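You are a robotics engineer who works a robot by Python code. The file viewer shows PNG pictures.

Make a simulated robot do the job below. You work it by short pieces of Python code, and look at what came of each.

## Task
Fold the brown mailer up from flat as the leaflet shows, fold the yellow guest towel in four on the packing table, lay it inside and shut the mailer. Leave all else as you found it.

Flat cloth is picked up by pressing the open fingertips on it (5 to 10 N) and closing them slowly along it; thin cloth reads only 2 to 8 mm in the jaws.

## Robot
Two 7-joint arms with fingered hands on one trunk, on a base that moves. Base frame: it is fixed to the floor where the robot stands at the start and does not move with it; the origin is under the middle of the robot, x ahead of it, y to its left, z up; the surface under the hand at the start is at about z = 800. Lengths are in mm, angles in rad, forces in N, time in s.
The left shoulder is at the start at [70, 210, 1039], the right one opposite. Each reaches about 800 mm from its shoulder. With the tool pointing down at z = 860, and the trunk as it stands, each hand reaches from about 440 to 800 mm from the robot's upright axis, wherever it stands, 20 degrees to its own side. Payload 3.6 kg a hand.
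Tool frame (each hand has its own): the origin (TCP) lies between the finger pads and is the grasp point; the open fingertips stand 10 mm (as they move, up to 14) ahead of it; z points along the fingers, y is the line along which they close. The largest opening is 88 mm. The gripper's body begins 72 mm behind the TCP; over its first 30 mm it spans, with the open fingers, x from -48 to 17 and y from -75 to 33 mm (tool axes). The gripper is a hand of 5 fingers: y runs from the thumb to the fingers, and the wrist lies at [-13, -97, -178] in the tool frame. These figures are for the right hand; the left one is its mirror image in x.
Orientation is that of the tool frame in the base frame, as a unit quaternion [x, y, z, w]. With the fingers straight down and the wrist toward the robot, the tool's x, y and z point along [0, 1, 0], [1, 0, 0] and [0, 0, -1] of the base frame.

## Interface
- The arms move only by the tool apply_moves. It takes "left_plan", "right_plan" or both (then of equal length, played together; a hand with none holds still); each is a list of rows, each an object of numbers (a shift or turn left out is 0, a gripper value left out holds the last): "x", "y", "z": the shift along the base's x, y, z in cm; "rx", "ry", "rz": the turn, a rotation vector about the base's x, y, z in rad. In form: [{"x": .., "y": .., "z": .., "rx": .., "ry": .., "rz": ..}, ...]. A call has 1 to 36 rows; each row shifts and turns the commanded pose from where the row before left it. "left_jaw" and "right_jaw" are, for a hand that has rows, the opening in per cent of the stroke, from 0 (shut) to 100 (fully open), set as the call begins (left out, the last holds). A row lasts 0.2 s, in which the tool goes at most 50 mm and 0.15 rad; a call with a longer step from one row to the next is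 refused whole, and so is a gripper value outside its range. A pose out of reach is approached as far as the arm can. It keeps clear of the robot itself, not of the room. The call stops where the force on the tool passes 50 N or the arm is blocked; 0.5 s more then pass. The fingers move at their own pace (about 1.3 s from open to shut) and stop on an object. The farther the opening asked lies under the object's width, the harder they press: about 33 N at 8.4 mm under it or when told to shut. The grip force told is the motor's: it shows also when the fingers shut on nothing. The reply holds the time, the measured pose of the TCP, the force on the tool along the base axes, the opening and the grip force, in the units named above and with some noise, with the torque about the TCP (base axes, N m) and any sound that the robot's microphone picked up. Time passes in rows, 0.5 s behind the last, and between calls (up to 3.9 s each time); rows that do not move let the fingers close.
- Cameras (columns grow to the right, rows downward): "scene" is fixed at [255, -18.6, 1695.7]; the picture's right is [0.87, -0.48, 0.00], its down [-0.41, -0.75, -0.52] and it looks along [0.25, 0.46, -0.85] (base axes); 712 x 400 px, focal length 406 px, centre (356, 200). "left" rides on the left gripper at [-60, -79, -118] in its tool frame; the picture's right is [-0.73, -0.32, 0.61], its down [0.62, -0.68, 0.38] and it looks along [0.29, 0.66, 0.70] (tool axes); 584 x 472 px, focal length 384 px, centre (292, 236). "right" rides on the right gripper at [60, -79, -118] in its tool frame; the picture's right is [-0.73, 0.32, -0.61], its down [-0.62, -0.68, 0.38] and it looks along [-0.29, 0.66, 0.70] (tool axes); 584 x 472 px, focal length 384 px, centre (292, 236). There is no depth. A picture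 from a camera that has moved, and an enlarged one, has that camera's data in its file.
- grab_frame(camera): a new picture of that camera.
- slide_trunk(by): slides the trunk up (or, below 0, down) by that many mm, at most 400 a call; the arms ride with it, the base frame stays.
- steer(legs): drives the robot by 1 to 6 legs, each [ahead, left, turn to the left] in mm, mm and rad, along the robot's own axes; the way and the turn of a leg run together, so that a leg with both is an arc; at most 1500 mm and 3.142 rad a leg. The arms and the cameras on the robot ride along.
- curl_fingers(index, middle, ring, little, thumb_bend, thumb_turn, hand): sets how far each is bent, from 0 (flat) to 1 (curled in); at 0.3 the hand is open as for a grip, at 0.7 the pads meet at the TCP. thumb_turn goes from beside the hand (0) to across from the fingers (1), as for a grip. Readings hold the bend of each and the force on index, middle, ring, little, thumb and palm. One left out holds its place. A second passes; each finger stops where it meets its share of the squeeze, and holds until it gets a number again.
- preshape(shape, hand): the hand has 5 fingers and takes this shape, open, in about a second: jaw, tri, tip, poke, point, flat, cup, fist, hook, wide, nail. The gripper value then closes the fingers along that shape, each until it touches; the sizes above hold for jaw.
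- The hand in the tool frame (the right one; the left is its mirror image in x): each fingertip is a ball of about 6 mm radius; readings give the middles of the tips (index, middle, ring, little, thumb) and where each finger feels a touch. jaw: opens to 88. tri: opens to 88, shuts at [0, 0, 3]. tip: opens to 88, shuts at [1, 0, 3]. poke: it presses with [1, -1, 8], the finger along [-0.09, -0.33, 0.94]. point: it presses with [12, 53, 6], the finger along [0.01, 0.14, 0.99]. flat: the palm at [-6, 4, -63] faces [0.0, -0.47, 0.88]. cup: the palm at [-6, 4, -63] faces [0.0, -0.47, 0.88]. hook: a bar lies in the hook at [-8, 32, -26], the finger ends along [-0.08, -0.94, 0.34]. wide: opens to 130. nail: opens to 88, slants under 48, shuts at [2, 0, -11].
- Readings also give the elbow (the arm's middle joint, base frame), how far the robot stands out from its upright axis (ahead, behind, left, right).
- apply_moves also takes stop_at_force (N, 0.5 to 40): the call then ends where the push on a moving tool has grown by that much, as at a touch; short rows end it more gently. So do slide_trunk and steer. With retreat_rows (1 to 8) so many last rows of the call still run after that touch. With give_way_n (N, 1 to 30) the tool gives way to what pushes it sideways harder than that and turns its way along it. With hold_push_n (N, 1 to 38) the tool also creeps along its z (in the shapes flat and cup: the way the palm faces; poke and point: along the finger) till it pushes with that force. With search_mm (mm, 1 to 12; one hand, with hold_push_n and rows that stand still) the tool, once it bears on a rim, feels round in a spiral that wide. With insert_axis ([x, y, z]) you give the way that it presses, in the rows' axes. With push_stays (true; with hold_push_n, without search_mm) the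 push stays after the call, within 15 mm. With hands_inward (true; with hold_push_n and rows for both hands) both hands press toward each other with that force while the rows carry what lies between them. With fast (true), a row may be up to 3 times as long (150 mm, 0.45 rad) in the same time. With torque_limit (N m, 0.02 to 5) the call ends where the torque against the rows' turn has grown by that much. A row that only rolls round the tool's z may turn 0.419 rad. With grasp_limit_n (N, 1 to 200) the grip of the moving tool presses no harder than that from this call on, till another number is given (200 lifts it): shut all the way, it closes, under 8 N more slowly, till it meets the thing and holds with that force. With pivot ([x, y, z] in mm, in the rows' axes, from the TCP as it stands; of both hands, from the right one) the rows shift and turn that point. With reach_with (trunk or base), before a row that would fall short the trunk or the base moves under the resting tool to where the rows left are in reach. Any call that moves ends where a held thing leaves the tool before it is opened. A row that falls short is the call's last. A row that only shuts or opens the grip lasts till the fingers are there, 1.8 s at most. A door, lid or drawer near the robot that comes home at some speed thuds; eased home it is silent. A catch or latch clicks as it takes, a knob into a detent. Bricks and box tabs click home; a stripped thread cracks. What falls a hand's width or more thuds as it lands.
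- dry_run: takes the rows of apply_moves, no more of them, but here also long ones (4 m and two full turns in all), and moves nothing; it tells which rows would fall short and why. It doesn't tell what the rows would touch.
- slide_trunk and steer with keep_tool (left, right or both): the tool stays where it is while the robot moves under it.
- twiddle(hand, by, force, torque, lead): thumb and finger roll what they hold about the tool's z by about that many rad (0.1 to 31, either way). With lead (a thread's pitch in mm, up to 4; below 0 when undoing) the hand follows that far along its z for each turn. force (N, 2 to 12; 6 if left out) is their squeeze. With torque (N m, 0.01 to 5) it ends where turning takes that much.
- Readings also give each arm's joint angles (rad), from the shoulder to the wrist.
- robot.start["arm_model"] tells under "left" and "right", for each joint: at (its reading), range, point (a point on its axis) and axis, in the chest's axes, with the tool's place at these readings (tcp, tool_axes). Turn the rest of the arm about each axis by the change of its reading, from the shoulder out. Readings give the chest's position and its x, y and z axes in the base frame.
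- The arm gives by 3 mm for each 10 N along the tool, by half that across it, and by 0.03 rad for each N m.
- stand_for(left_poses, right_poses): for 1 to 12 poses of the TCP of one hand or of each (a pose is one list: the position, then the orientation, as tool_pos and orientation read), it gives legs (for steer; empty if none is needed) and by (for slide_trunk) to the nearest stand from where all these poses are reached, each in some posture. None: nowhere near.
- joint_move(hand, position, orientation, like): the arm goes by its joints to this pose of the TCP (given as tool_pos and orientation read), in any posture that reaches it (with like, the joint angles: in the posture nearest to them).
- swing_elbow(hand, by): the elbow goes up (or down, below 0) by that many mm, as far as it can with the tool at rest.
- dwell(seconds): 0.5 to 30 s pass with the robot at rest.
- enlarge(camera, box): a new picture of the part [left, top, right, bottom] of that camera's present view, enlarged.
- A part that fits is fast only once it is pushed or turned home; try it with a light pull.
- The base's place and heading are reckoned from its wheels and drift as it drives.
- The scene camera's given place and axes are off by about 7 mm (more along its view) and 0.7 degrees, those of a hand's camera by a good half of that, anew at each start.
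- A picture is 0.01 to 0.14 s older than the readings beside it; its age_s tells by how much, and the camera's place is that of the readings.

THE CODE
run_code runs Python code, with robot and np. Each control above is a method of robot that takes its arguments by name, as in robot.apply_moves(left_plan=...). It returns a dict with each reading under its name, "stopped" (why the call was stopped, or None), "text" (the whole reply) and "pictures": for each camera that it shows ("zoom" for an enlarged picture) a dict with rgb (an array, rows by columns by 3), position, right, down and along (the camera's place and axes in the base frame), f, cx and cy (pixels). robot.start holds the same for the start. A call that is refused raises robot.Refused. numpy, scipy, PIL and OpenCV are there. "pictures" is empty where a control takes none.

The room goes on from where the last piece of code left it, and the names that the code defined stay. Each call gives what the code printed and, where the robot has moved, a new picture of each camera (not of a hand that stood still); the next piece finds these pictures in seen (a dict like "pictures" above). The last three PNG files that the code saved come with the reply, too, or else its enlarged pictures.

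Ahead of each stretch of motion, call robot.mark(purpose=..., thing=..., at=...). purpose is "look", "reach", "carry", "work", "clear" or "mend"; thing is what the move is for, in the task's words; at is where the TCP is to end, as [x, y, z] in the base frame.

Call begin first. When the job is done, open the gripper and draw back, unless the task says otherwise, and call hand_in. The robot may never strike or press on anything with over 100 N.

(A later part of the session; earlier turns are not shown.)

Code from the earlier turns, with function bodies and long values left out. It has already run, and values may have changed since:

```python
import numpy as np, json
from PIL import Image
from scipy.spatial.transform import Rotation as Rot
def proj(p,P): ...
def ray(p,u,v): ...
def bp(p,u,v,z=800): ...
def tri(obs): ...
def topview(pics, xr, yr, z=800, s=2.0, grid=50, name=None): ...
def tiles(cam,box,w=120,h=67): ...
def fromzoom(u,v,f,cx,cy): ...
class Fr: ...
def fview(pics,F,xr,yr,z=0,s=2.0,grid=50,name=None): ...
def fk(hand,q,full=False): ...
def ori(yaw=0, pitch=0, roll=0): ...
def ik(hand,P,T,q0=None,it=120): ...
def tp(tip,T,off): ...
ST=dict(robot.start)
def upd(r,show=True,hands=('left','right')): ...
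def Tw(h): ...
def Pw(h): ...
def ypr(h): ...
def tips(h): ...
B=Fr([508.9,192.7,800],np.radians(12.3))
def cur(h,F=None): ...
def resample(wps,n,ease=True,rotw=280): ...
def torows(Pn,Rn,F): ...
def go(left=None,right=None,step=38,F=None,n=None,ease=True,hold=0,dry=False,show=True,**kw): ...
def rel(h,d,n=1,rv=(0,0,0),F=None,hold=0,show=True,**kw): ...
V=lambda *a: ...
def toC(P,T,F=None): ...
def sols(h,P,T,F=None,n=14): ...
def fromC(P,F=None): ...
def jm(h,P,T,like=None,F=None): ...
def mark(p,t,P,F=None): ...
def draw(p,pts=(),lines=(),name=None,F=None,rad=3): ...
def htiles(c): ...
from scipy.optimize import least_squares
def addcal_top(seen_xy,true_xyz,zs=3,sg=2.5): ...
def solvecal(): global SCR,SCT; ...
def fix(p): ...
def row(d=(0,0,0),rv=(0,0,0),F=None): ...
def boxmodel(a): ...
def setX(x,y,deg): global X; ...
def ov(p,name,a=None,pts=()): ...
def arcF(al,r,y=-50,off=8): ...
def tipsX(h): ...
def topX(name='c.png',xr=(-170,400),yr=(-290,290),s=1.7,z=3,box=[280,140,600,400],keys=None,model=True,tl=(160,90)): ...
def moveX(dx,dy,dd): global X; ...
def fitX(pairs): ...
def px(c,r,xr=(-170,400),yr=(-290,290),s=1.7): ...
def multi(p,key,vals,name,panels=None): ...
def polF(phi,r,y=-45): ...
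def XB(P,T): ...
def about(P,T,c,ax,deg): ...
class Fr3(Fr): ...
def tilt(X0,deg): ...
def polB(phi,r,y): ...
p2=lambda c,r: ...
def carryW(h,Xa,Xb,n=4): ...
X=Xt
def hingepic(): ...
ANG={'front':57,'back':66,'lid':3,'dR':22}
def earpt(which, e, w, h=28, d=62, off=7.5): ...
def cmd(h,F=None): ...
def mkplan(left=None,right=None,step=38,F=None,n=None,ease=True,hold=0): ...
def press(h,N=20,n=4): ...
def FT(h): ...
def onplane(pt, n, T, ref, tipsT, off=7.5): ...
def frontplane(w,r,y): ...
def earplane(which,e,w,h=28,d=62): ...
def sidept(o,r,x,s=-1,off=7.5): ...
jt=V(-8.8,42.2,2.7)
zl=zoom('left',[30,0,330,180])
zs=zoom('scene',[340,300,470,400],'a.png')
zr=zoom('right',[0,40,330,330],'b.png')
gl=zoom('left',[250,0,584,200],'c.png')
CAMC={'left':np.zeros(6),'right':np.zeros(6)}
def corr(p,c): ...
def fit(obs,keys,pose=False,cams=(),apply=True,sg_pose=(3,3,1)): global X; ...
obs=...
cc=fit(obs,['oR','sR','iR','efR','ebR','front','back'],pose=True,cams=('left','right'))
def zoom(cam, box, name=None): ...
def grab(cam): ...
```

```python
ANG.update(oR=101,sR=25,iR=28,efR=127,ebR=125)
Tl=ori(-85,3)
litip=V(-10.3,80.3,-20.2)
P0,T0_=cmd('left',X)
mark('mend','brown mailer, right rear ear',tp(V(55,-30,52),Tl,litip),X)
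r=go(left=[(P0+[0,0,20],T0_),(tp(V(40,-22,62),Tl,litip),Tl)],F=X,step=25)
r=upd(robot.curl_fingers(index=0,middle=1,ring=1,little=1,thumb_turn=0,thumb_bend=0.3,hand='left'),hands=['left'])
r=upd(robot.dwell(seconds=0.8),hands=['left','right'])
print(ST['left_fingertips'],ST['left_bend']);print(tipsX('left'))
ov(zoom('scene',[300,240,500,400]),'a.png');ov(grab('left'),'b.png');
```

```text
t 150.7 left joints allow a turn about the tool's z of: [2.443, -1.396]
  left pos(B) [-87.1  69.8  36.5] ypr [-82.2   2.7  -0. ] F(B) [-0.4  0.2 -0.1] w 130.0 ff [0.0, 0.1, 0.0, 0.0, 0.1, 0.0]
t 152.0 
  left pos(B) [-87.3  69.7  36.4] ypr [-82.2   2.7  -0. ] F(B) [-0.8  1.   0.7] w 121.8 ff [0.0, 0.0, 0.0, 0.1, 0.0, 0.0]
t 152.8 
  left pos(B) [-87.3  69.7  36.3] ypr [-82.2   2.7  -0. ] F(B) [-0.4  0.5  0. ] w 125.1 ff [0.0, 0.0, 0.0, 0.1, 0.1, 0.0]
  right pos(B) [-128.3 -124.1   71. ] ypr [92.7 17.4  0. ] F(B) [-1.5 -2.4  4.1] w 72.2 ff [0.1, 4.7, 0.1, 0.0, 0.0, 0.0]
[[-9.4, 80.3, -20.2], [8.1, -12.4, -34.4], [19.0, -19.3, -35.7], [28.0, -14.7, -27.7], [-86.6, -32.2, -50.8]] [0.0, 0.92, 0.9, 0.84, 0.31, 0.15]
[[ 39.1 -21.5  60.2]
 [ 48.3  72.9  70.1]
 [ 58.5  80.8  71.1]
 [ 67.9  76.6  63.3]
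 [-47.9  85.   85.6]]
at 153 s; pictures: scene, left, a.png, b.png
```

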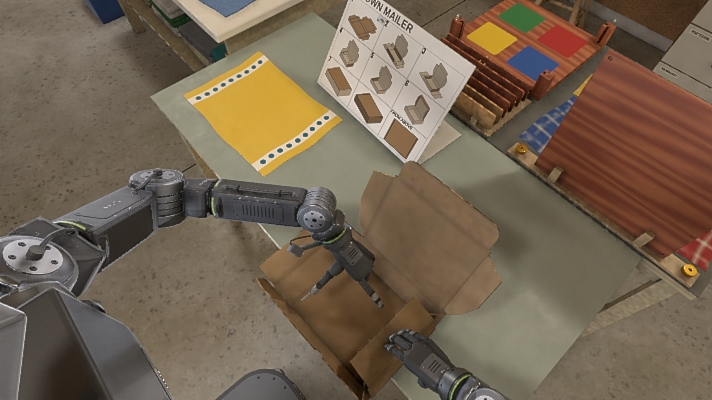

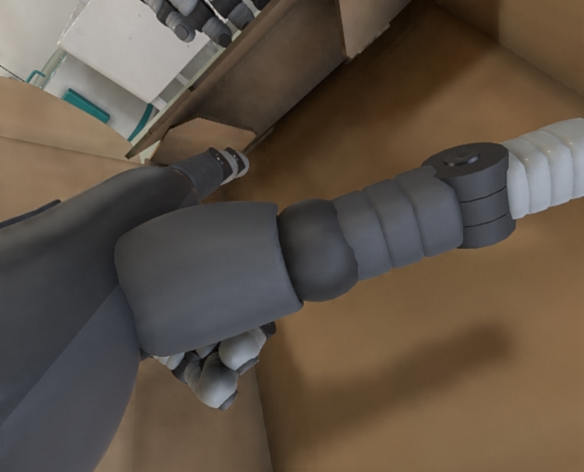

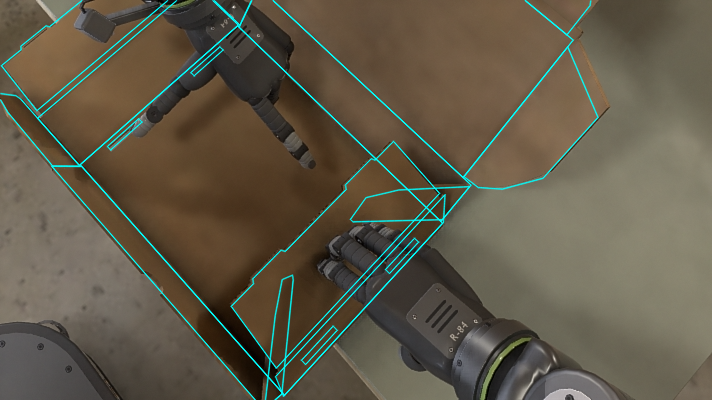

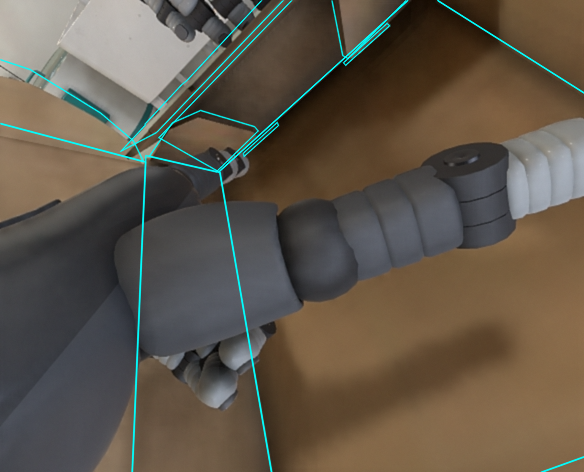

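```python
r=upd(robot.curl_fingers(thumb_bend=0.85,hand='left'),hands=['left'])
Tl=ori(-73,4)
W=[(tp(V(54,-45,44),Tl,litip),Tl),(tp(V(55,-68,43),Tl,litip),Tl)]
r=go(left=W,F=X,step=20,show=False);print(ST['left_fingertips'])
W=[(tp(V(53,-90,42),Tl,litip),Tl),(tp(V(50,-110,39),Tl,litip),Tl)]
mark('mend','brown mailer, right rear ear',W[-1][0],X)
r=go(left=W,F=X,step=7,hold=2);print(tipsX('left'),ST['left_touch'],ST['right_force'])
ANG.update(ebR=102,back=75)
ov(zoom('scene',[300,180,520,400]),'a.png');ov(zoom('left',[80,0,440,260]),'b.png');ov(grab('right'),'c.png');
```

```text
t 154.3 
  left pos(B) [-87.3  69.7  36.3] ypr [-82.2   2.7  -0. ] F(B) [ 0.1 -0.4 -0.1] w 59.0 ff [0.0, 0.0, 0.0, 0.0, 0.0, 0.0]
[[-9.4, 80.3, -20.2], [7.7, -6.1, -48.1], [20.1, -6.9, -52.6], [29.7, -7.1, -55.7], [-57.3, 29.4, -44.2]]
t 158.6 left joints allow a turn about the tool's z of: [1.92, -1.396]
  left pos(B) [-86.5 -20.4  12.6] ypr [-70.4   3.8   0.1] F(B) [ 2.6  2.9 -1.8] w 59.9 ff [4.3, 0.0, 0.1, 0.1, 0.0, 0.0]
[[  52.6 -111.2   39.6]
 [  42.5  -20.7   60.2]
 [  54.1  -16.    64.7]
 [  63.1  -12.8   67.7]
 [  -9.2  -73.8   58.6]] [[-13.4, 82.9, -25.8], None, None, None, None] [-2.4, -2.6, 6.7]
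at 159 s; pictures: scene, left, a.png, b.png, c.png
```

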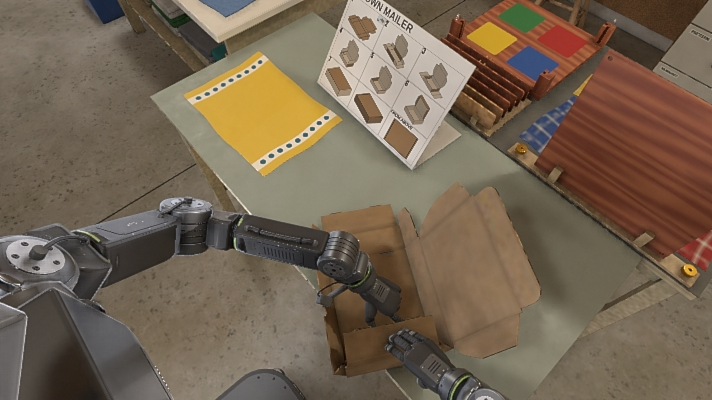

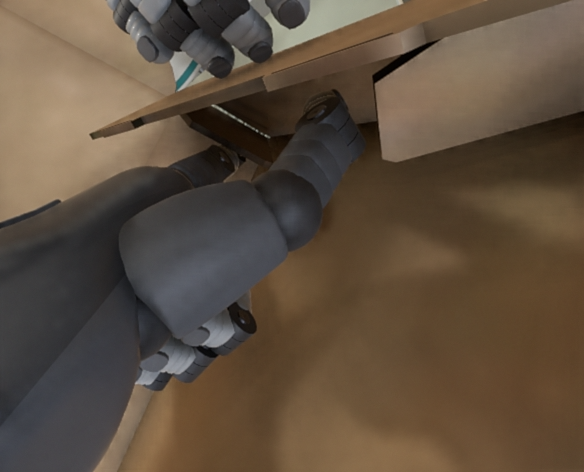

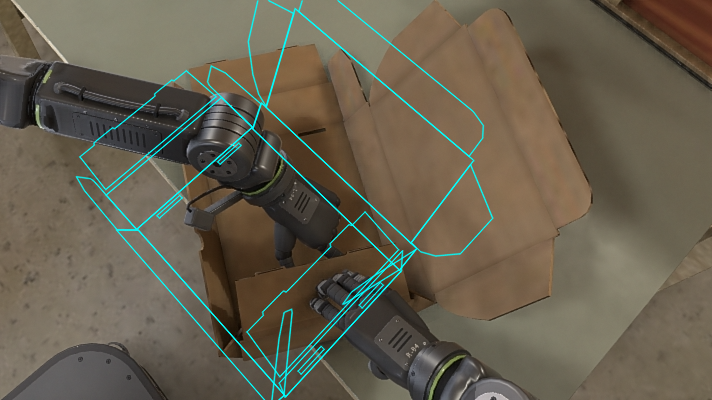

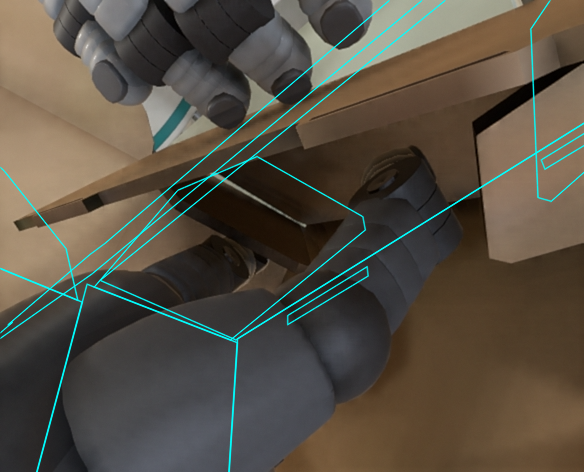

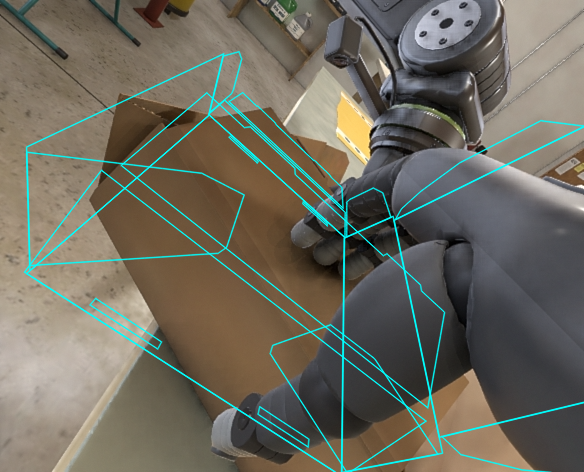

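```python
zs=zoom('scene',[300,170,560,390],'a.png');zs2=zoom('scene',[310,280,470,390],'b.png');zl=zoom('left',[60,0,584,260],'c.png')
```

```text
at 159 s; pictures: a.png, b.png, c.png
```

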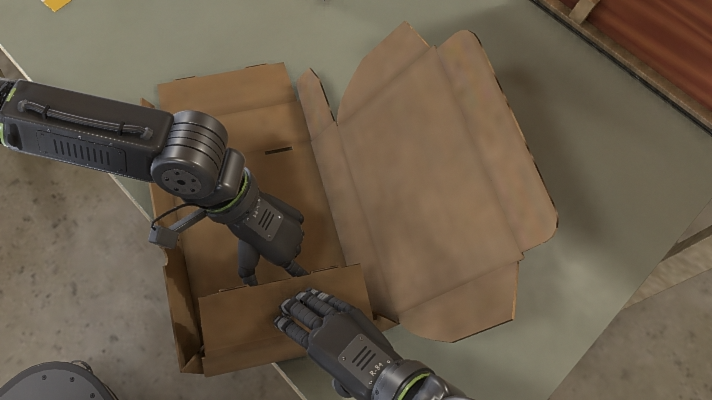

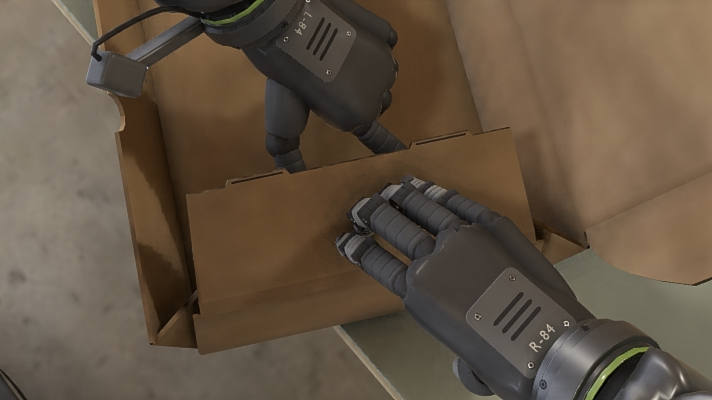

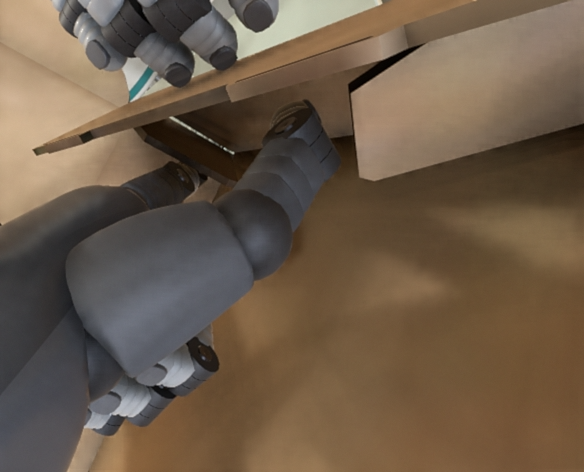

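```python
X=Fr(X.w([50,-20,0]),X.a-np.radians(35))
obs=[(zs,None,(159,85),'iL',1),(zs,None,(283,63),'iL',10),(zs,None,(266,153),'slotL1',(0,3)),(zs,None,(291,149),'slotL1',(1,2)),
(zs2,None,(186,194),'iR',1),(zs2,None,(510,128),'iR',10),(zs2,None,(193,315),'oR',1),(zs2,None,(199,353),'oR',0),(zs2,None,(151,344),'front',1),(zs2,None,(588,247),'back',1),
(zs2,None,(192,299),'efR',(4,5)),(zs2,None,(534,222),'ebR',(4,5)),(zs,None,(524,252),'lid',1),(zs,None,(436,48),'lid',2),(zs,None,(514,320),'dR',4),(zs,None,(453,342),'dR',3),
(zl,'left',(358,176),'efR',2),(zl,'left',(350,88),'efR',3),(zl,'left',(420,47),'efR',4),(zl,'left',(35,152),'iR',10),(zl,'left',(172,118),'ebR',3),(zl,'left',(235,153),'ebR',2)]
fit(obs,['oR','sR','iR','efR','ebR','front','back','lid','dR'],pose=True,sg_pose=(100,100,30));print(B.l(X.o),np.degrees(X.a-B.a));print(tipsX('left'),tipsX('right'))
ov(zs,'a.png');ov(zl,'b.png');
```

```text
{'oR': 100.2, 'sR': 23.7, 'iR': 29.6, 'efR': 120.8, 'ebR': 115.5, 'front': 69.4, 'back': 64.8, 'lid': -1.8, 'dR': 19.0} pose [-10.2   6.    0. ] 2.72 {}
res [4.1 3.7 0.6 2.9 1.1 1.2 0.7 0.9 3.5 0.7 3.  3.3 4.6 5.1 1.1 0.3 1.4 2.9
 8.2 0.3 4.4 3.4]
[-80.51550262   2.44296571   0.        ] -29.610980274438738
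[[ 60.8 -82.1  39.6]
 [  4.  -11.   60.2]
 [ 11.2  -0.9  64.7]
 [ 17.2   6.6  67.7]
 [-11.4 -83.5  58.6]] [[  -5.9 -101.3   81.4]
 [   5.5  -93.3   82.1]
 [  18.1  -86.7   84.5]
 [  31.   -83.3   96.8]
 [  41.8 -167.1   56.6]]
at 159 s; pictures: a.png, b.png
```

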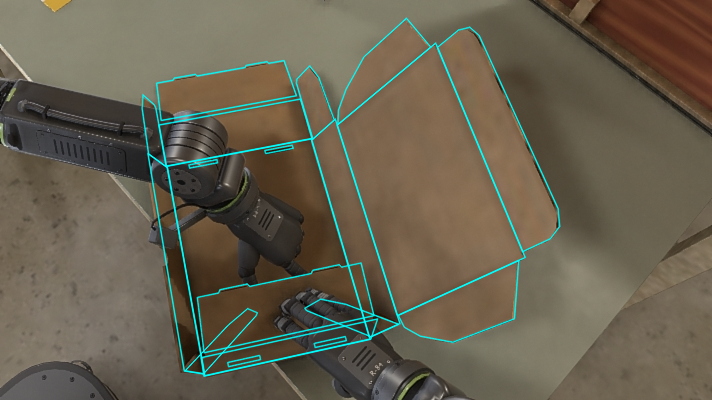

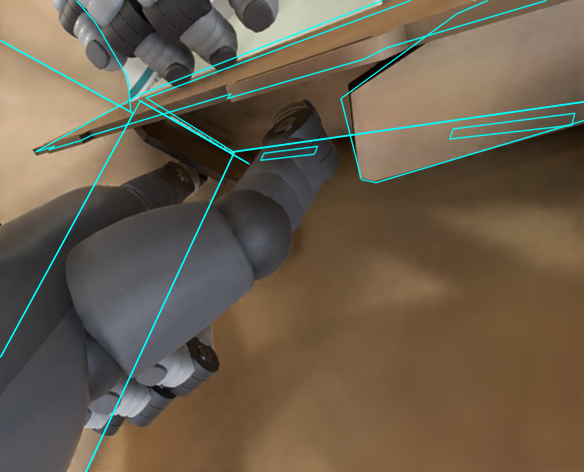

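```python
ANG.update(ebR=124)
litip=V(-9.4,80.3,-20.2)
Wl=[(tp(V(*p),ori(yw,pt),litip),ori(yw,pt)) for p,yw,pt in[((55,-45,45),-41,4),((30,-15,70),-40,4),((-60,-5,92),-32,4),((-130,-25,90),-22,4),((-145,-75,70),-12,5),((-135,-92,45),-8,6)]]
go(left=Wl,F=X,dry=True,step=25)
mark('mend','brown mailer, front wall',Wl[-1][0],X)
r=go(left=Wl[:2],F=X,step=18)
zs=zoom('scene',[300,170,560,390]);ov(zs,'a.png');ov(zoom('left',[60,0,584,260]),'b.png');print(ST['right_force'])
```

```text
DRY 16 every row is in reach
left fingertips at the last pose, as now bent (base frame): [[274.0, 126.0, 848.0], [200.0, 184.0, 864.0], [203.0, 196.0, 868.0], [207.0, 205.0, 871.0], [204.0, 110.0, 864.0]]
t 160.9 left joints allow a turn about the tool's z of: [2.618, -1.222]
  left pos(B) [-81.4  51.1  46.5] ypr [-69.1   4.2  -0. ] F(B) [0.4 0.3 0. ] w 59.8 ff [0.0, 0.1, 0.0, 0.0, 0.0, 0.0]
[-0.2, -1.3, 6.2]
at 161 s; pictures: scene, left, a.png, b.png
```

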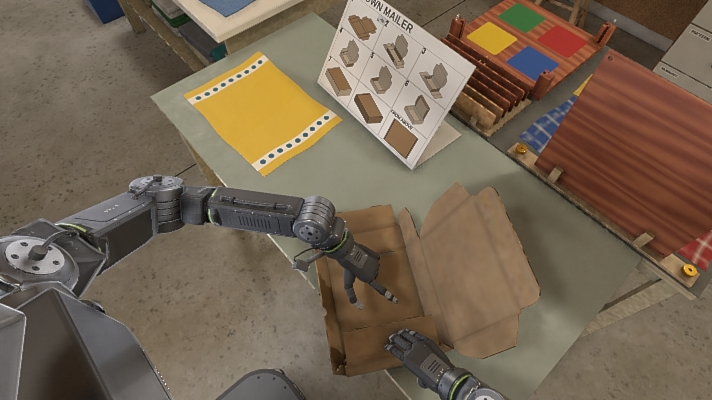

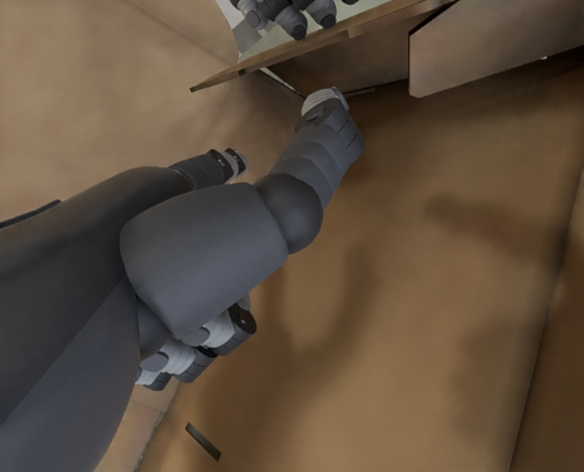

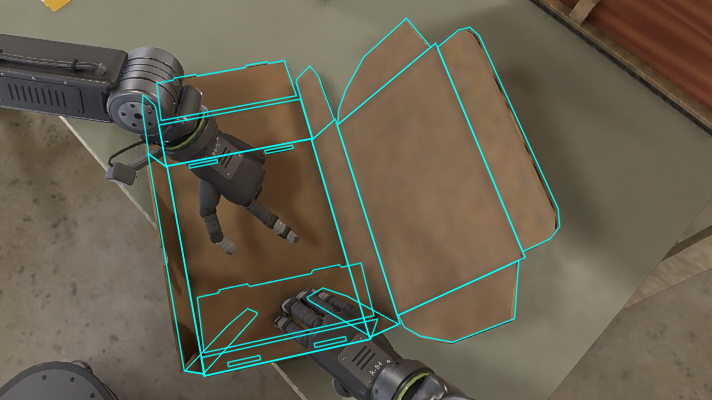

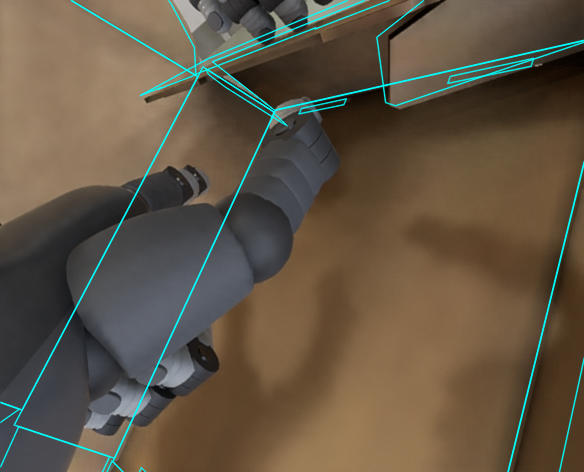

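```python
Pr,Tr=cmd('right',X);c=Pr+Tr@jt
Wr=[about(Pr+[0,0,-0.5*k],Tr,c,[0,0,1],-10*k) for k in (1,2,3)]
r=go(left=Wl[2:],right=Wr,F=X,step=25,hold=1);print(tipsX('left'),tipsX('right'))
zs=zoom('scene',[300,170,560,390]);ov(zs,'a.png');ov(grab('right'),'b.png');ov(grab('left'),'c.png');
```

```text
t 164.7 left joints allow a turn about the tool's z of: [4.712, -1.222] | right joints allow a turn about the tool's z of: [1.571, -4.189]
  left pos(B) [-300.1   44.2   15.9] ypr [-38.2   6.    0. ] F(B) [-0.9 -0.2  0.1] w 59.9 ff [0.0, 0.0, 0.0, 0.1, 0.0, 0.0]
  right pos(B) [-149.9 -115.3   69.6] ypr [63.1 17.5  0.1] F(B) [-1.7 -0.2  6.2] w 72.2 ff [0.0, 5.9, 0.1, 0.0, 0.0, 0.0]
[[-135.5  -94.1   44.7]
 [-221.3  -62.9   63.1]
 [-220.7  -50.5   67.5]
 [-219.8  -40.9   70.6]
 [-195.9 -132.2   63.1]] [[  -8.7  -95.5   79.5]
 [   5.8  -93.9   79.3]
 [  18.   -93.9   82.4]
 [  32.2  -98.2   94.9]
 [  -0.  -176.3   54.7]]
at 165 s; pictures: scene, right, left, a.png, b.png, c.png
```

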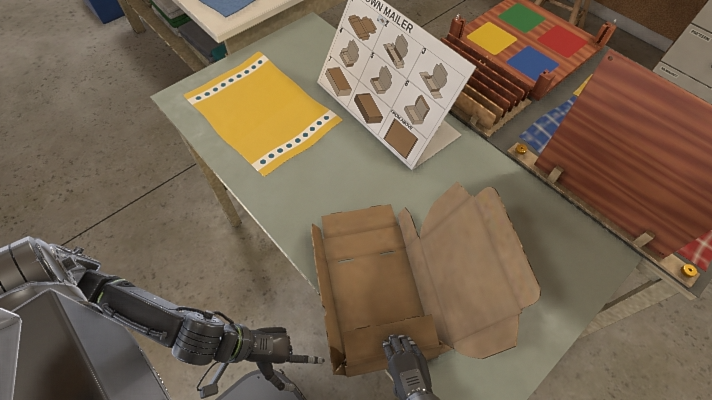

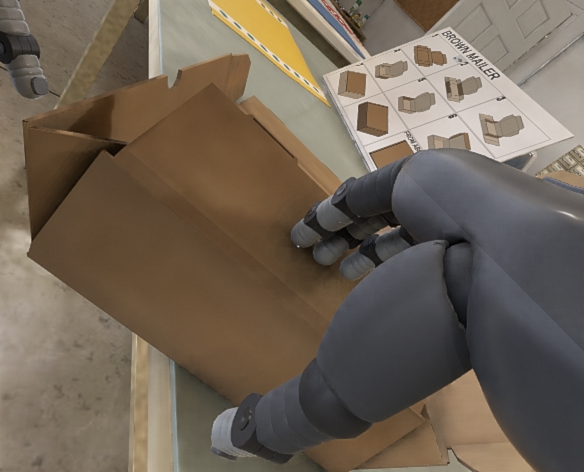

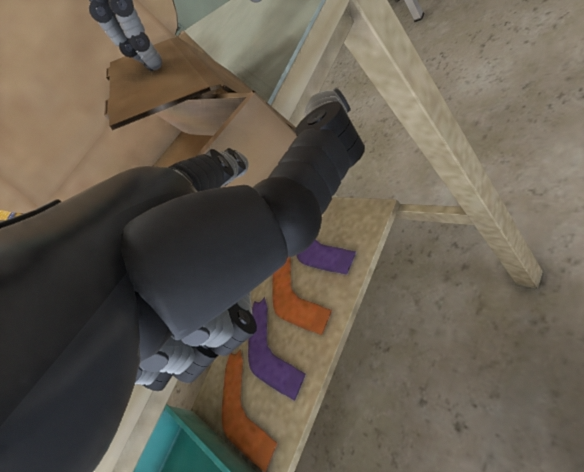

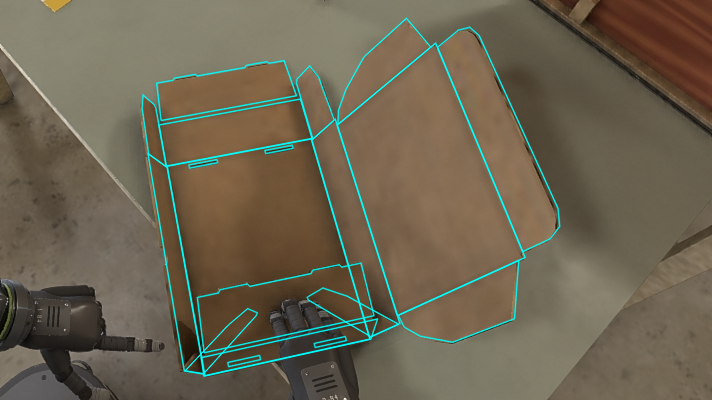

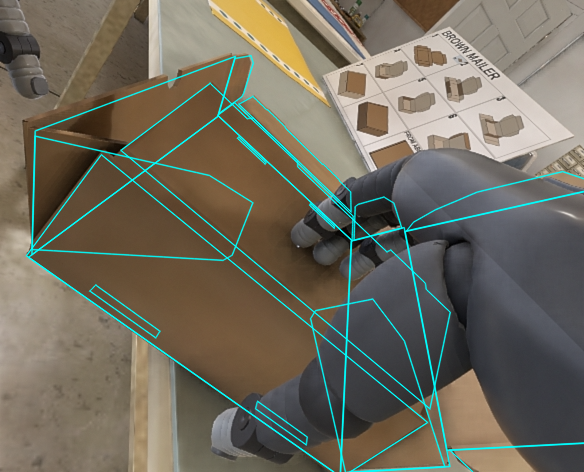

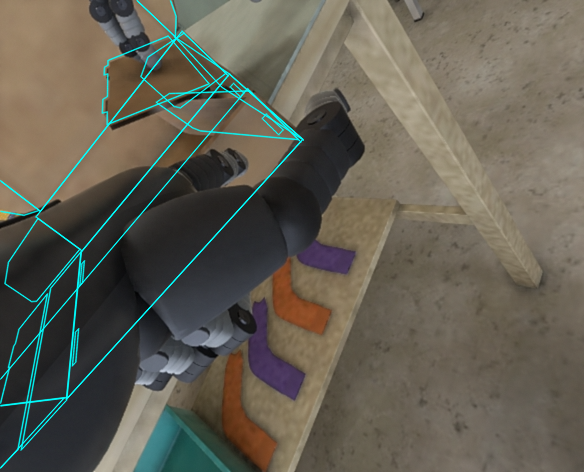

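```python
mark('work','brown mailer, front wall',cur('left',X)[0]+[31,0,3],X)
Lr=[row((9,0,0),F=X),row((3,0,0),F=X)]+[row((3.2,0,0.5),F=X)]*6+[{}]*2
Rr=[row((0,0,-0.8),F=X),row((0,0,-0.7),F=X)]+[row((0,-1,0),F=X)]*6+[{}]*2
r=upd(robot.apply_moves(left_plan=Lr,right_plan=Rr));print(tipsX('left')[0],tipsX('right')[1])
ANG.update(front=88,efR=95,oR=92)
zs=zoom('scene',[300,170,560,390]);ov(zs,'a.png');ov(grab('right'),'b.png');zoom('left',[60,0,340,220],'c.png');
```

```text
t 168.0 left joints allow a turn about the tool's z of: [4.887, -1.222] | right joints allow a turn about the tool's z of: [1.571, -4.189]
  left pos(B) [-269.9   29.4   17.3] ypr [-38.1   6.    0. ] F(B) [-0.2 -0.2  0.1] w 58.7 ff [0.0, 0.0, 0.1, 0.1, 0.0, 0.1]
  right pos(B) [-152.3 -119.9   66.9] ypr [63.  16.9  0.3] F(B) [ 0.1 -0.5  0. ] w 72.5 ff [0.1, 0.2, 0.0, 0.0, 0.0, 0.0]
[-101.8  -91.9   46.4] [  5.7 -99.8  76.4]
at 168 s; pictures: scene, right, left, a.png, b.png, c.png
```

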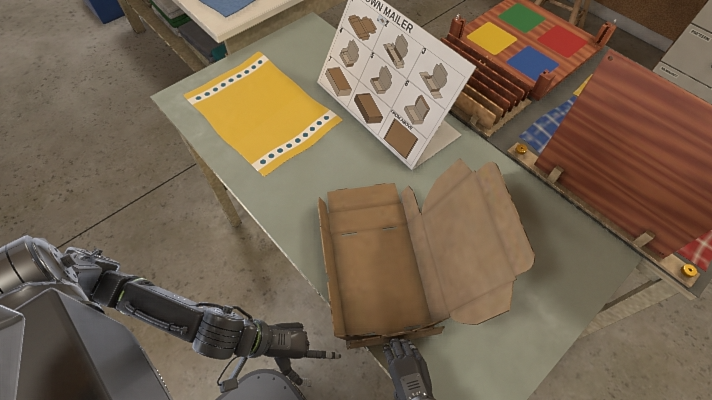

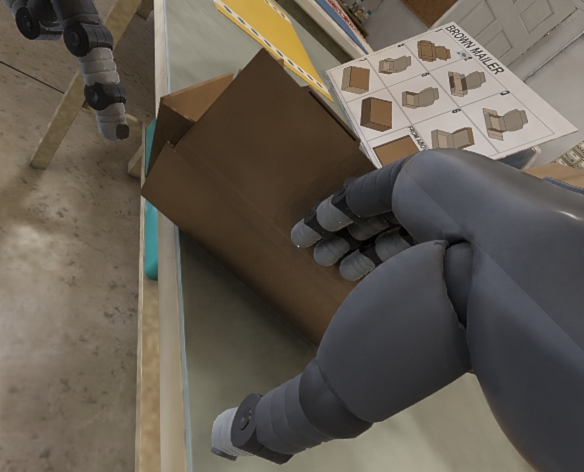

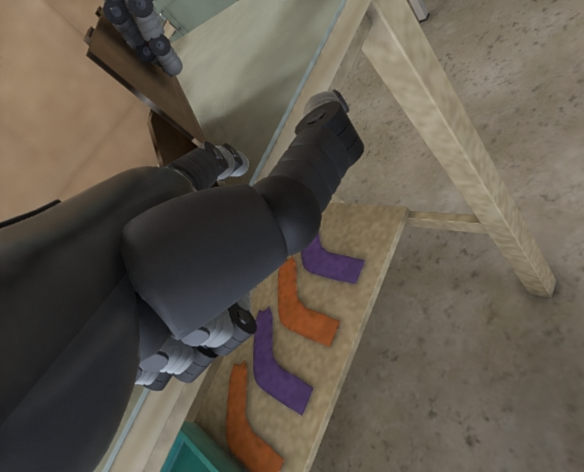

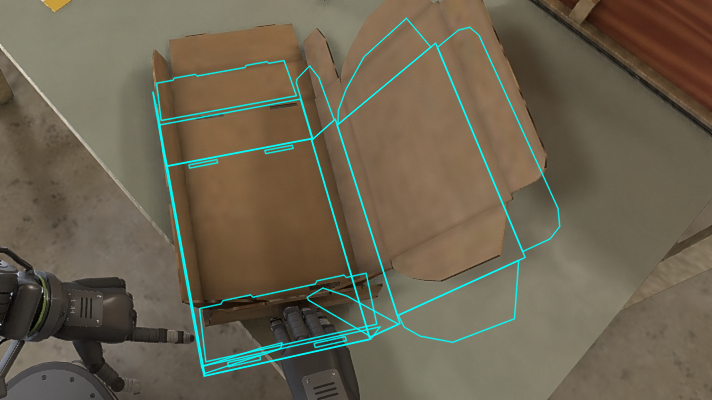

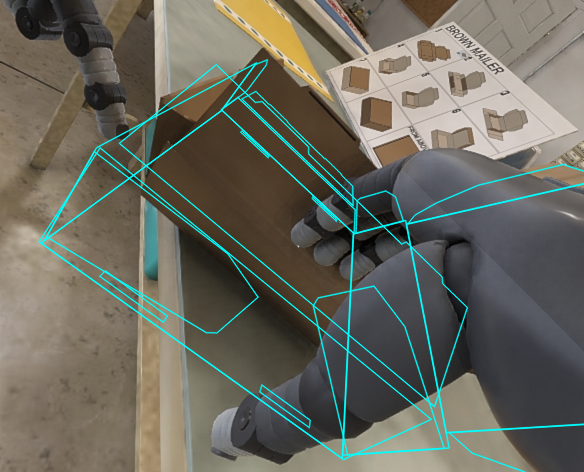

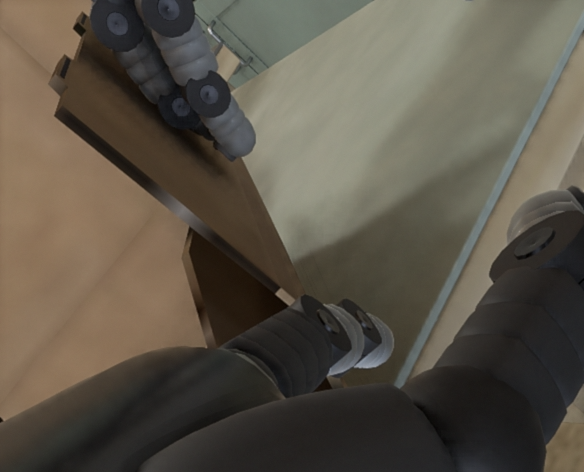

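```python
zs=zoom('scene',[300,150,560,370],'a.png');zs2=zoom('scene',[250,310,370,390],'b.png');zr=zoom('right',[0,0,300,240],'c.png')
```

```text
at 168 s; pictures: a.png, b.png, c.png
```

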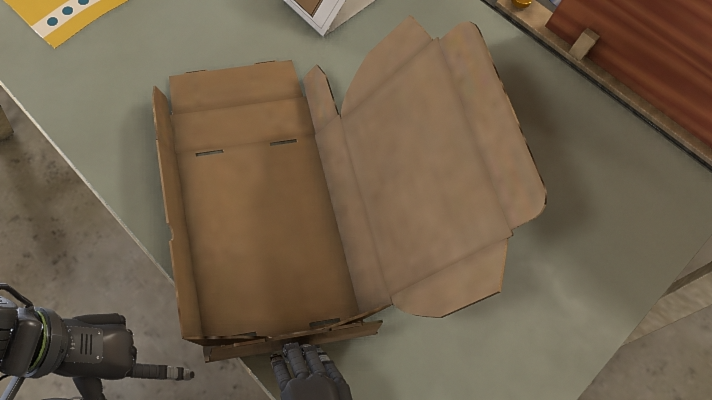

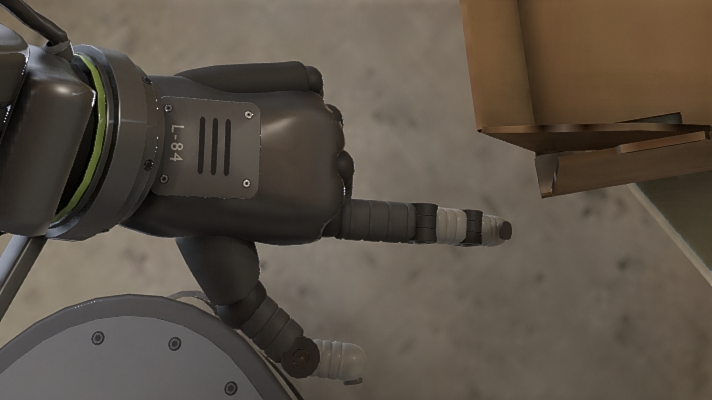

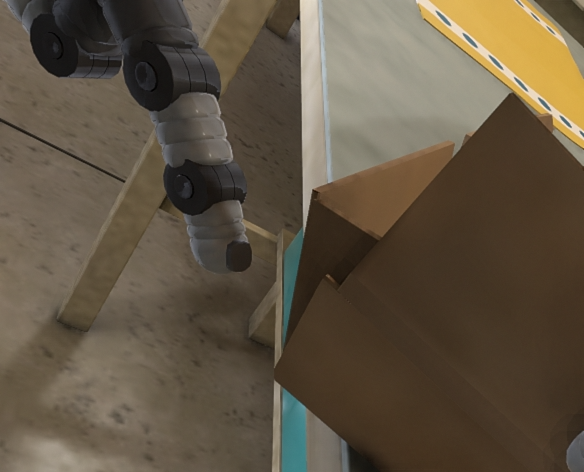

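```python
X=Fr(X.w([15,55,0]),X.a+np.radians(2));ANG.update(front=68,oR=65,sR=14,iR=15,efR=75,ebR=72)
obs=[(zs,None,(169,76),'iL',1),(zs,None,(292,61),'iL',10),(zs,None,(196,155),'slotL0',(0,3)),(zs,None,(224,151),'slotL0',(1,2)),(zs,None,(271,144),'slotL1',(0,3)),(zs,None,(297,141),'slotL1',(1,2)),(zs,None,(284,142.5),'slotL1',(0,1)),
(zs2,None,(478,130),'front',1),(zs2,None,(543,195),'iR',1),(zs2,None,(536,158),'oR',1),(zs2,None,(680,113),'slotR0',1),(zs,None,(382,321),'iR',10),(zs,None,(340,318),'slotR1',1),(zs,None,(391,303),'back',1),(zs,None,(513,235),'lid',1),(zs,None,(440,38),'lid',2),
(zs2,None,(680,127),'efR',(4,5)),(zs,None,(345,321),'ebR',(4,5)),
(zr,'right',(314,192),'front',1),(zr,'right',(274,372),'oR',0),(zr,'right',(325,276),'oR',1),(zr,'right',(512,94),'iR',1),(zr,'right',(378,239),'efR',(4,5))]
fit(obs,['oR','sR','iR','efR','ebR','front','back','lid'],pose=True,sg_pose=(100,100,30));print(B.l(X.o),np.degrees(X.a-B.a));print(tipsX('left'),tipsX('right'))
for nm,a,b in[('tip',(498,229),(220,240)),('dip',(474,227),(204,180)),('pip',(424,223),(172,73))]:
    P,e=tri([(zs2,*a),(zr,*b)]);print(nm,np.round((P-Pw('left'))@Tw('left'),1),e)
ov(zs,'a.png');ov(grab('right'),'b.png');
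```

```text
{'oR': 74.1, 'sR': -0.2, 'iR': 1.5, 'efR': 79.0, 'ebR': 77.7, 'front': 69.6, 'back': 65.9, 'lid': -4.4} pose [1.4 9.3 0. ] -4.63 {}
res [1.7 3.4 0.5 0.5 1.  0.3 0.6 0.3 8.2 3.9 0.6 5.4 1.1 1.9 1.5 2.4 0.3 0.
 1.6 2.6 5.3 4.1 2.2]
[-34.71442747  50.45717751   0.        ] -32.23836201031394
[[-110.6 -161.6   46.4]
 [-198.  -134.6   64.5]
 [-198.  -122.1   68.9]
 [-197.5 -112.5   72. ]
 [-169.2 -202.5   64.5]] [[ -17.  -165.9   76.4]
 [  -2.9 -164.5   76.4]
 [   9.6 -163.    79.2]
 [  24.  -166.6   91.7]
 [  -4.8 -246.5   52.4]]
tip [-13.4  76.7 -28.1] [array([-2.1,  1.4]), array([4.2, 2.3])]
dip [-13.9  68.5 -38. ] [array([-2.6,  1.9]), array([5.6, 3.1])]
pip [-13.3  52.  -52.6] [array([-1. ,  0.9]), array([2.4, 1.4])]
at 168 s; pictures: a.png, b.png
```

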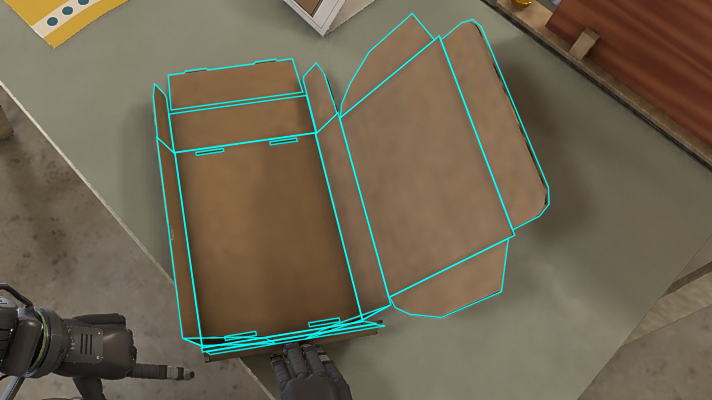

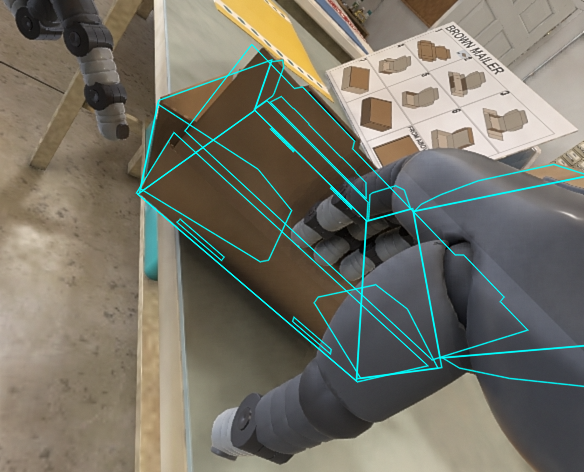

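```python
obs[8]=(zs2,None,(536,158),'iR',1);obs[9]=(zs2,None,(543,195),'oR',1);obs[11]=(zs,None,(378,333),'oR',2)
obs.append((zs,None,(382,321),'iR',10))
fit(obs,['oR','sR','iR','efR','ebR','front','back','lid'],pose=True,sg_pose=(100,100,30));print(B.l(X.o),np.degrees(X.a-B.a));print(tipsX('right'))
ov(zs,'a.png');ov(grab('right'),'b.png');
```

```text
{'oR': 65.2, 'sR': 15.0, 'iR': 10.4, 'efR': 79.1, 'ebR': 77.9, 'front': 69.7, 'back': 65.8, 'lid': -4.2} pose [ 0.1 -0.2  0. ] -0.1 {}
res [1.5 3.3 0.8 0.2 0.7 0.6 0.8 0.3 5.9 2.5 0.4 0.6 1.1 2.3 1.4 2.1 0.3 0.
 1.5 2.7 2.3 3.2 2.1 1.4]
[-34.70217401  50.26938769   0.        ] -32.33677641777514
[[ -16.8 -165.8   76.4]
 [  -2.7 -164.3   76.4]
 [   9.8 -162.9   79.2]
 [  24.2 -166.4   91.7]
 [  -4.5 -246.3   52.4]]
at 168 s; pictures: a.png, b.png
```

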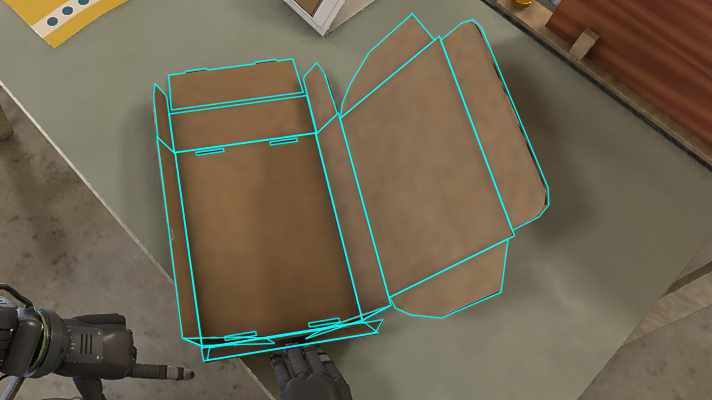

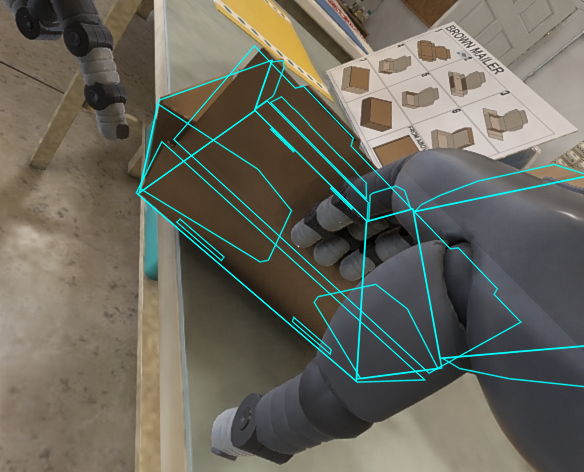

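```python
Tl=ori(-45,0.8);Pl=V(0,55,-4)
mark('reach','brown mailer, base',Pl,X)
Pr,Tr=cmd('right',X)
Tg=ori(90,43);thumbG=V(0,-13,3)
r=go(left=[(V(-200,-120,70),ori(-12,3)),(V(-130,-30,115),ori(-28,1)),(V(-20,50,95),ori(-42,1))],F=X,step=35)
r=upd(robot.preshape(shape='wide',hand='left'),False)
r=go(left=[(Pl+[0,0,40],Tl),(Pl+[0,0,5],Tl)],right=[(tp(V(0,-255,58),ori(90,30),thumbG),ori(90,30)),(tp(V(0,-250,62),Tg,thumbG),Tg)],F=X,step=22)
r=press('left',18);print(tipsX('left'))
r=upd(robot.curl_fingers(index=0,middle=0,ring=0,little=0,thumb_bend=0.63,thumb_turn=1,hand='right'),False)
r=upd(robot.dwell(seconds=0.6));print(ST['right_fingertips'],ST['right_bend']);print(tipsX('right'))
ov(zoom('scene',[300,150,560,370]),'a.png');ov(grab('right'),'b.png');ov(grab('left'),'c.png');
```

```text
t 170.6 left joints allow a turn about the tool's z of: [1.222, -1.222]
  left pos(B) [-26.7 102.8  93.6] ypr [-74.2   0.8  -0.1] F(B) [-0.2 -0.4  0.3] w 58.6 ff [0.1, 0.0, 0.0, 0.0, 0.0, 0.0]
t 173.8 left joints allow a turn about the tool's z of: [0.698, -1.745] | right joints allow a turn about the tool's z of: [1.571, -4.363]
  left pos(B) [-4.5 95.6  1.2] ypr [-77.3   1.1  -0.4] F(B) [-0.5  0.5  0.5] w 129.5 ff [0.1, 0.0, 0.0, 0.1, 0.1, 0.0]
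  right pos(B) [-164.6 -155.4   72.5] ypr [57.2 43.  -0.5] F(B) [ 0.3  0.  -0.2] w 72.3 ff [0.0, 0.1, 0.0, 0.0, 0.0, 0.0]
t 175.3 left joints allow a turn about the tool's z of: [0.698, -1.92]
  left pos(B) [-3.1 96.7 -5.3] ypr [-77.1   1.1   0.1] F(B) [-2.3  1.8 18.9] w 129.9 ff [0.0, 7.6, 0.0, 0.0, 10.5, 0.0]
[[ 48.5   3.6   8.8]
 [ 58.8  13.    9.1]
 [ 68.1  22.4  10.3]
 [ 74.1  38.5  27. ]
 [-48.8 105.7   7.6]]
t 178.2 
  left pos(B) [-3.7 96.4 -5.2] ypr [-77.2   1.3   0.2] F(B) [-4.   1.8 18.5] w 129.6 ff [0.2, 9.1, 0.1, 0.0, 9.5, 0.0]
  right pos(B) [-164.7 -155.3   71.9] ypr [57.4 43.1 -0.6] F(B) [-0.6 -0.2 -0.5] w 86.4 ff [0.0, 0.1, 0.0, 0.0, 0.1, 0.0]
[[9.9, 80.6, -21.2], [-9.0, 88.8, -16.9], [-27.6, 81.9, -19.9], [-45.3, 64.4, -30.8], [0.1, -16.4, 4.1]] [0.0, 0.0, 0.0, 0.0, 0.7, 1.0]
[[  -9.8 -198.8  142.4]
 [   9.2 -190.1  145. ]
 [  27.7 -197.4  142.7]
 [  45.2 -217.8  138.8]
 [   0.  -252.4   57.7]]
at 178 s; pictures: scene, right, left, a.png, b.png, c.png
```

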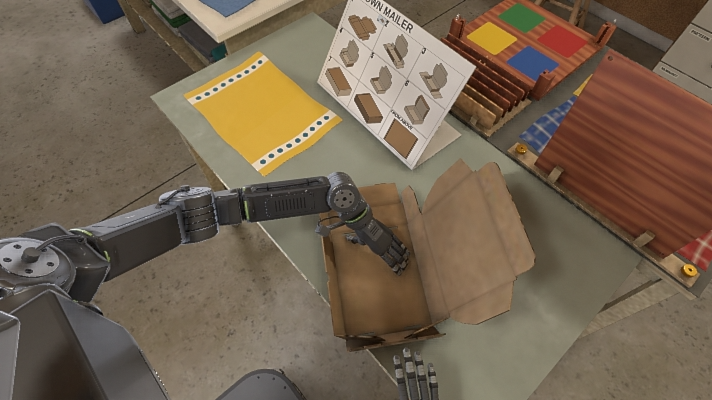

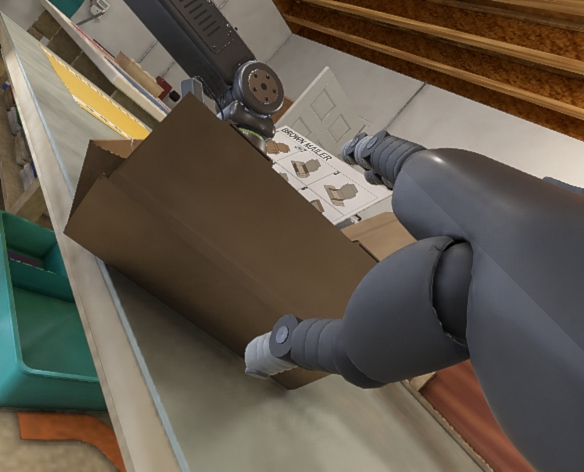

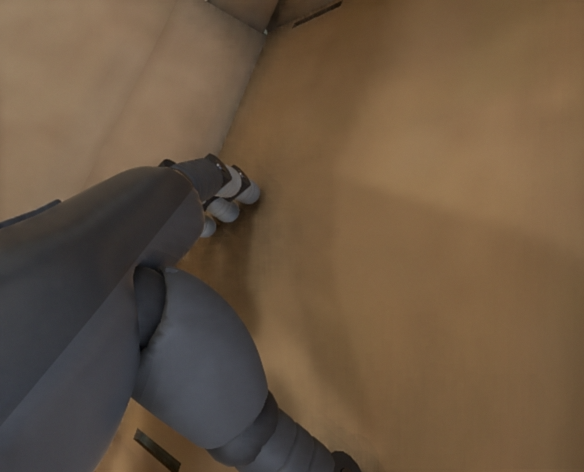

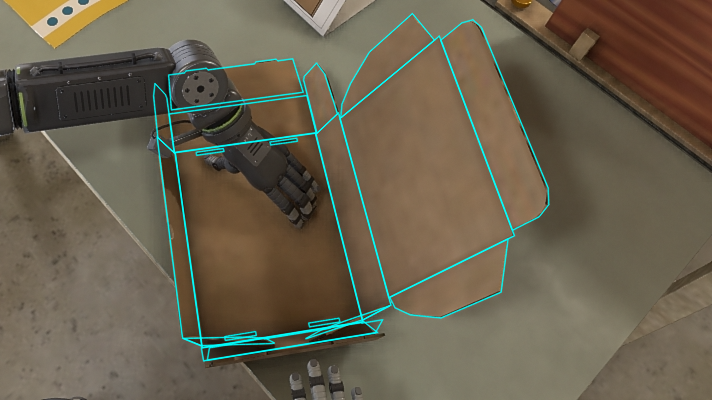

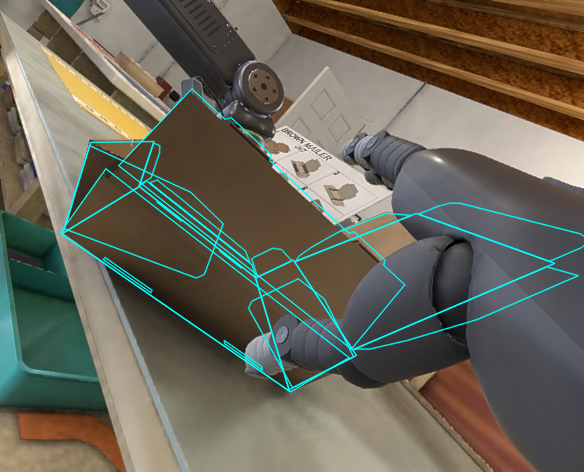

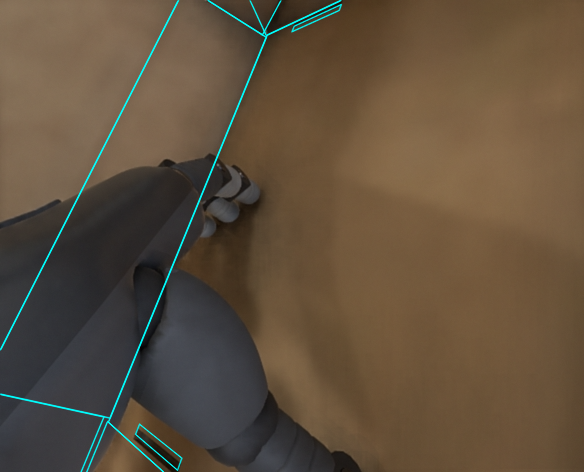

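```python
thumbG=V(0,-16.4,4.1)
W=[(tp(V(-8,-195,52),Tg,thumbG),Tg),(tp(V(-8,-160,51),Tg,thumbG),Tg),(tp(V(-8,-137,49),Tg,thumbG),Tg),(tp(V(-8,-136.5,44),Tg,thumbG),Tg)]
mark('work','brown mailer, right side wall',W[-1][0],X)
r=go(right=W,F=X,step=14,hold=2);print(tipsX('right'),ST['right_touch'])
ANG.update(oR=90,efR=92,ebR=92)
ov(zoom('scene',[320,270,480,370]),'a.png');ov(grab('right'),'b.png');
```

```text
t 181.3 right joints allow a turn about the tool's z of: [1.571, -4.712]
  right pos(B) [-109.5  -54.6   59.8] ypr [57.9 42.9  0.1] F(B) [-0.3 -0.3  2.7] w 99.6 ff [0.0, 0.1, 0.0, 2.5, 0.3, 0.0]
[[ -17.1  -84.   130.2]
 [   1.8  -75.   132.6]
 [  20.4  -82.   130. ]
 [  36.  -102.3  124.8]
 [   0.  -148.5   37.1]] [None, None, None, [-43.0, 30.4, -52.4], None]
at 181 s; pictures: scene, right, a.png, b.png
```

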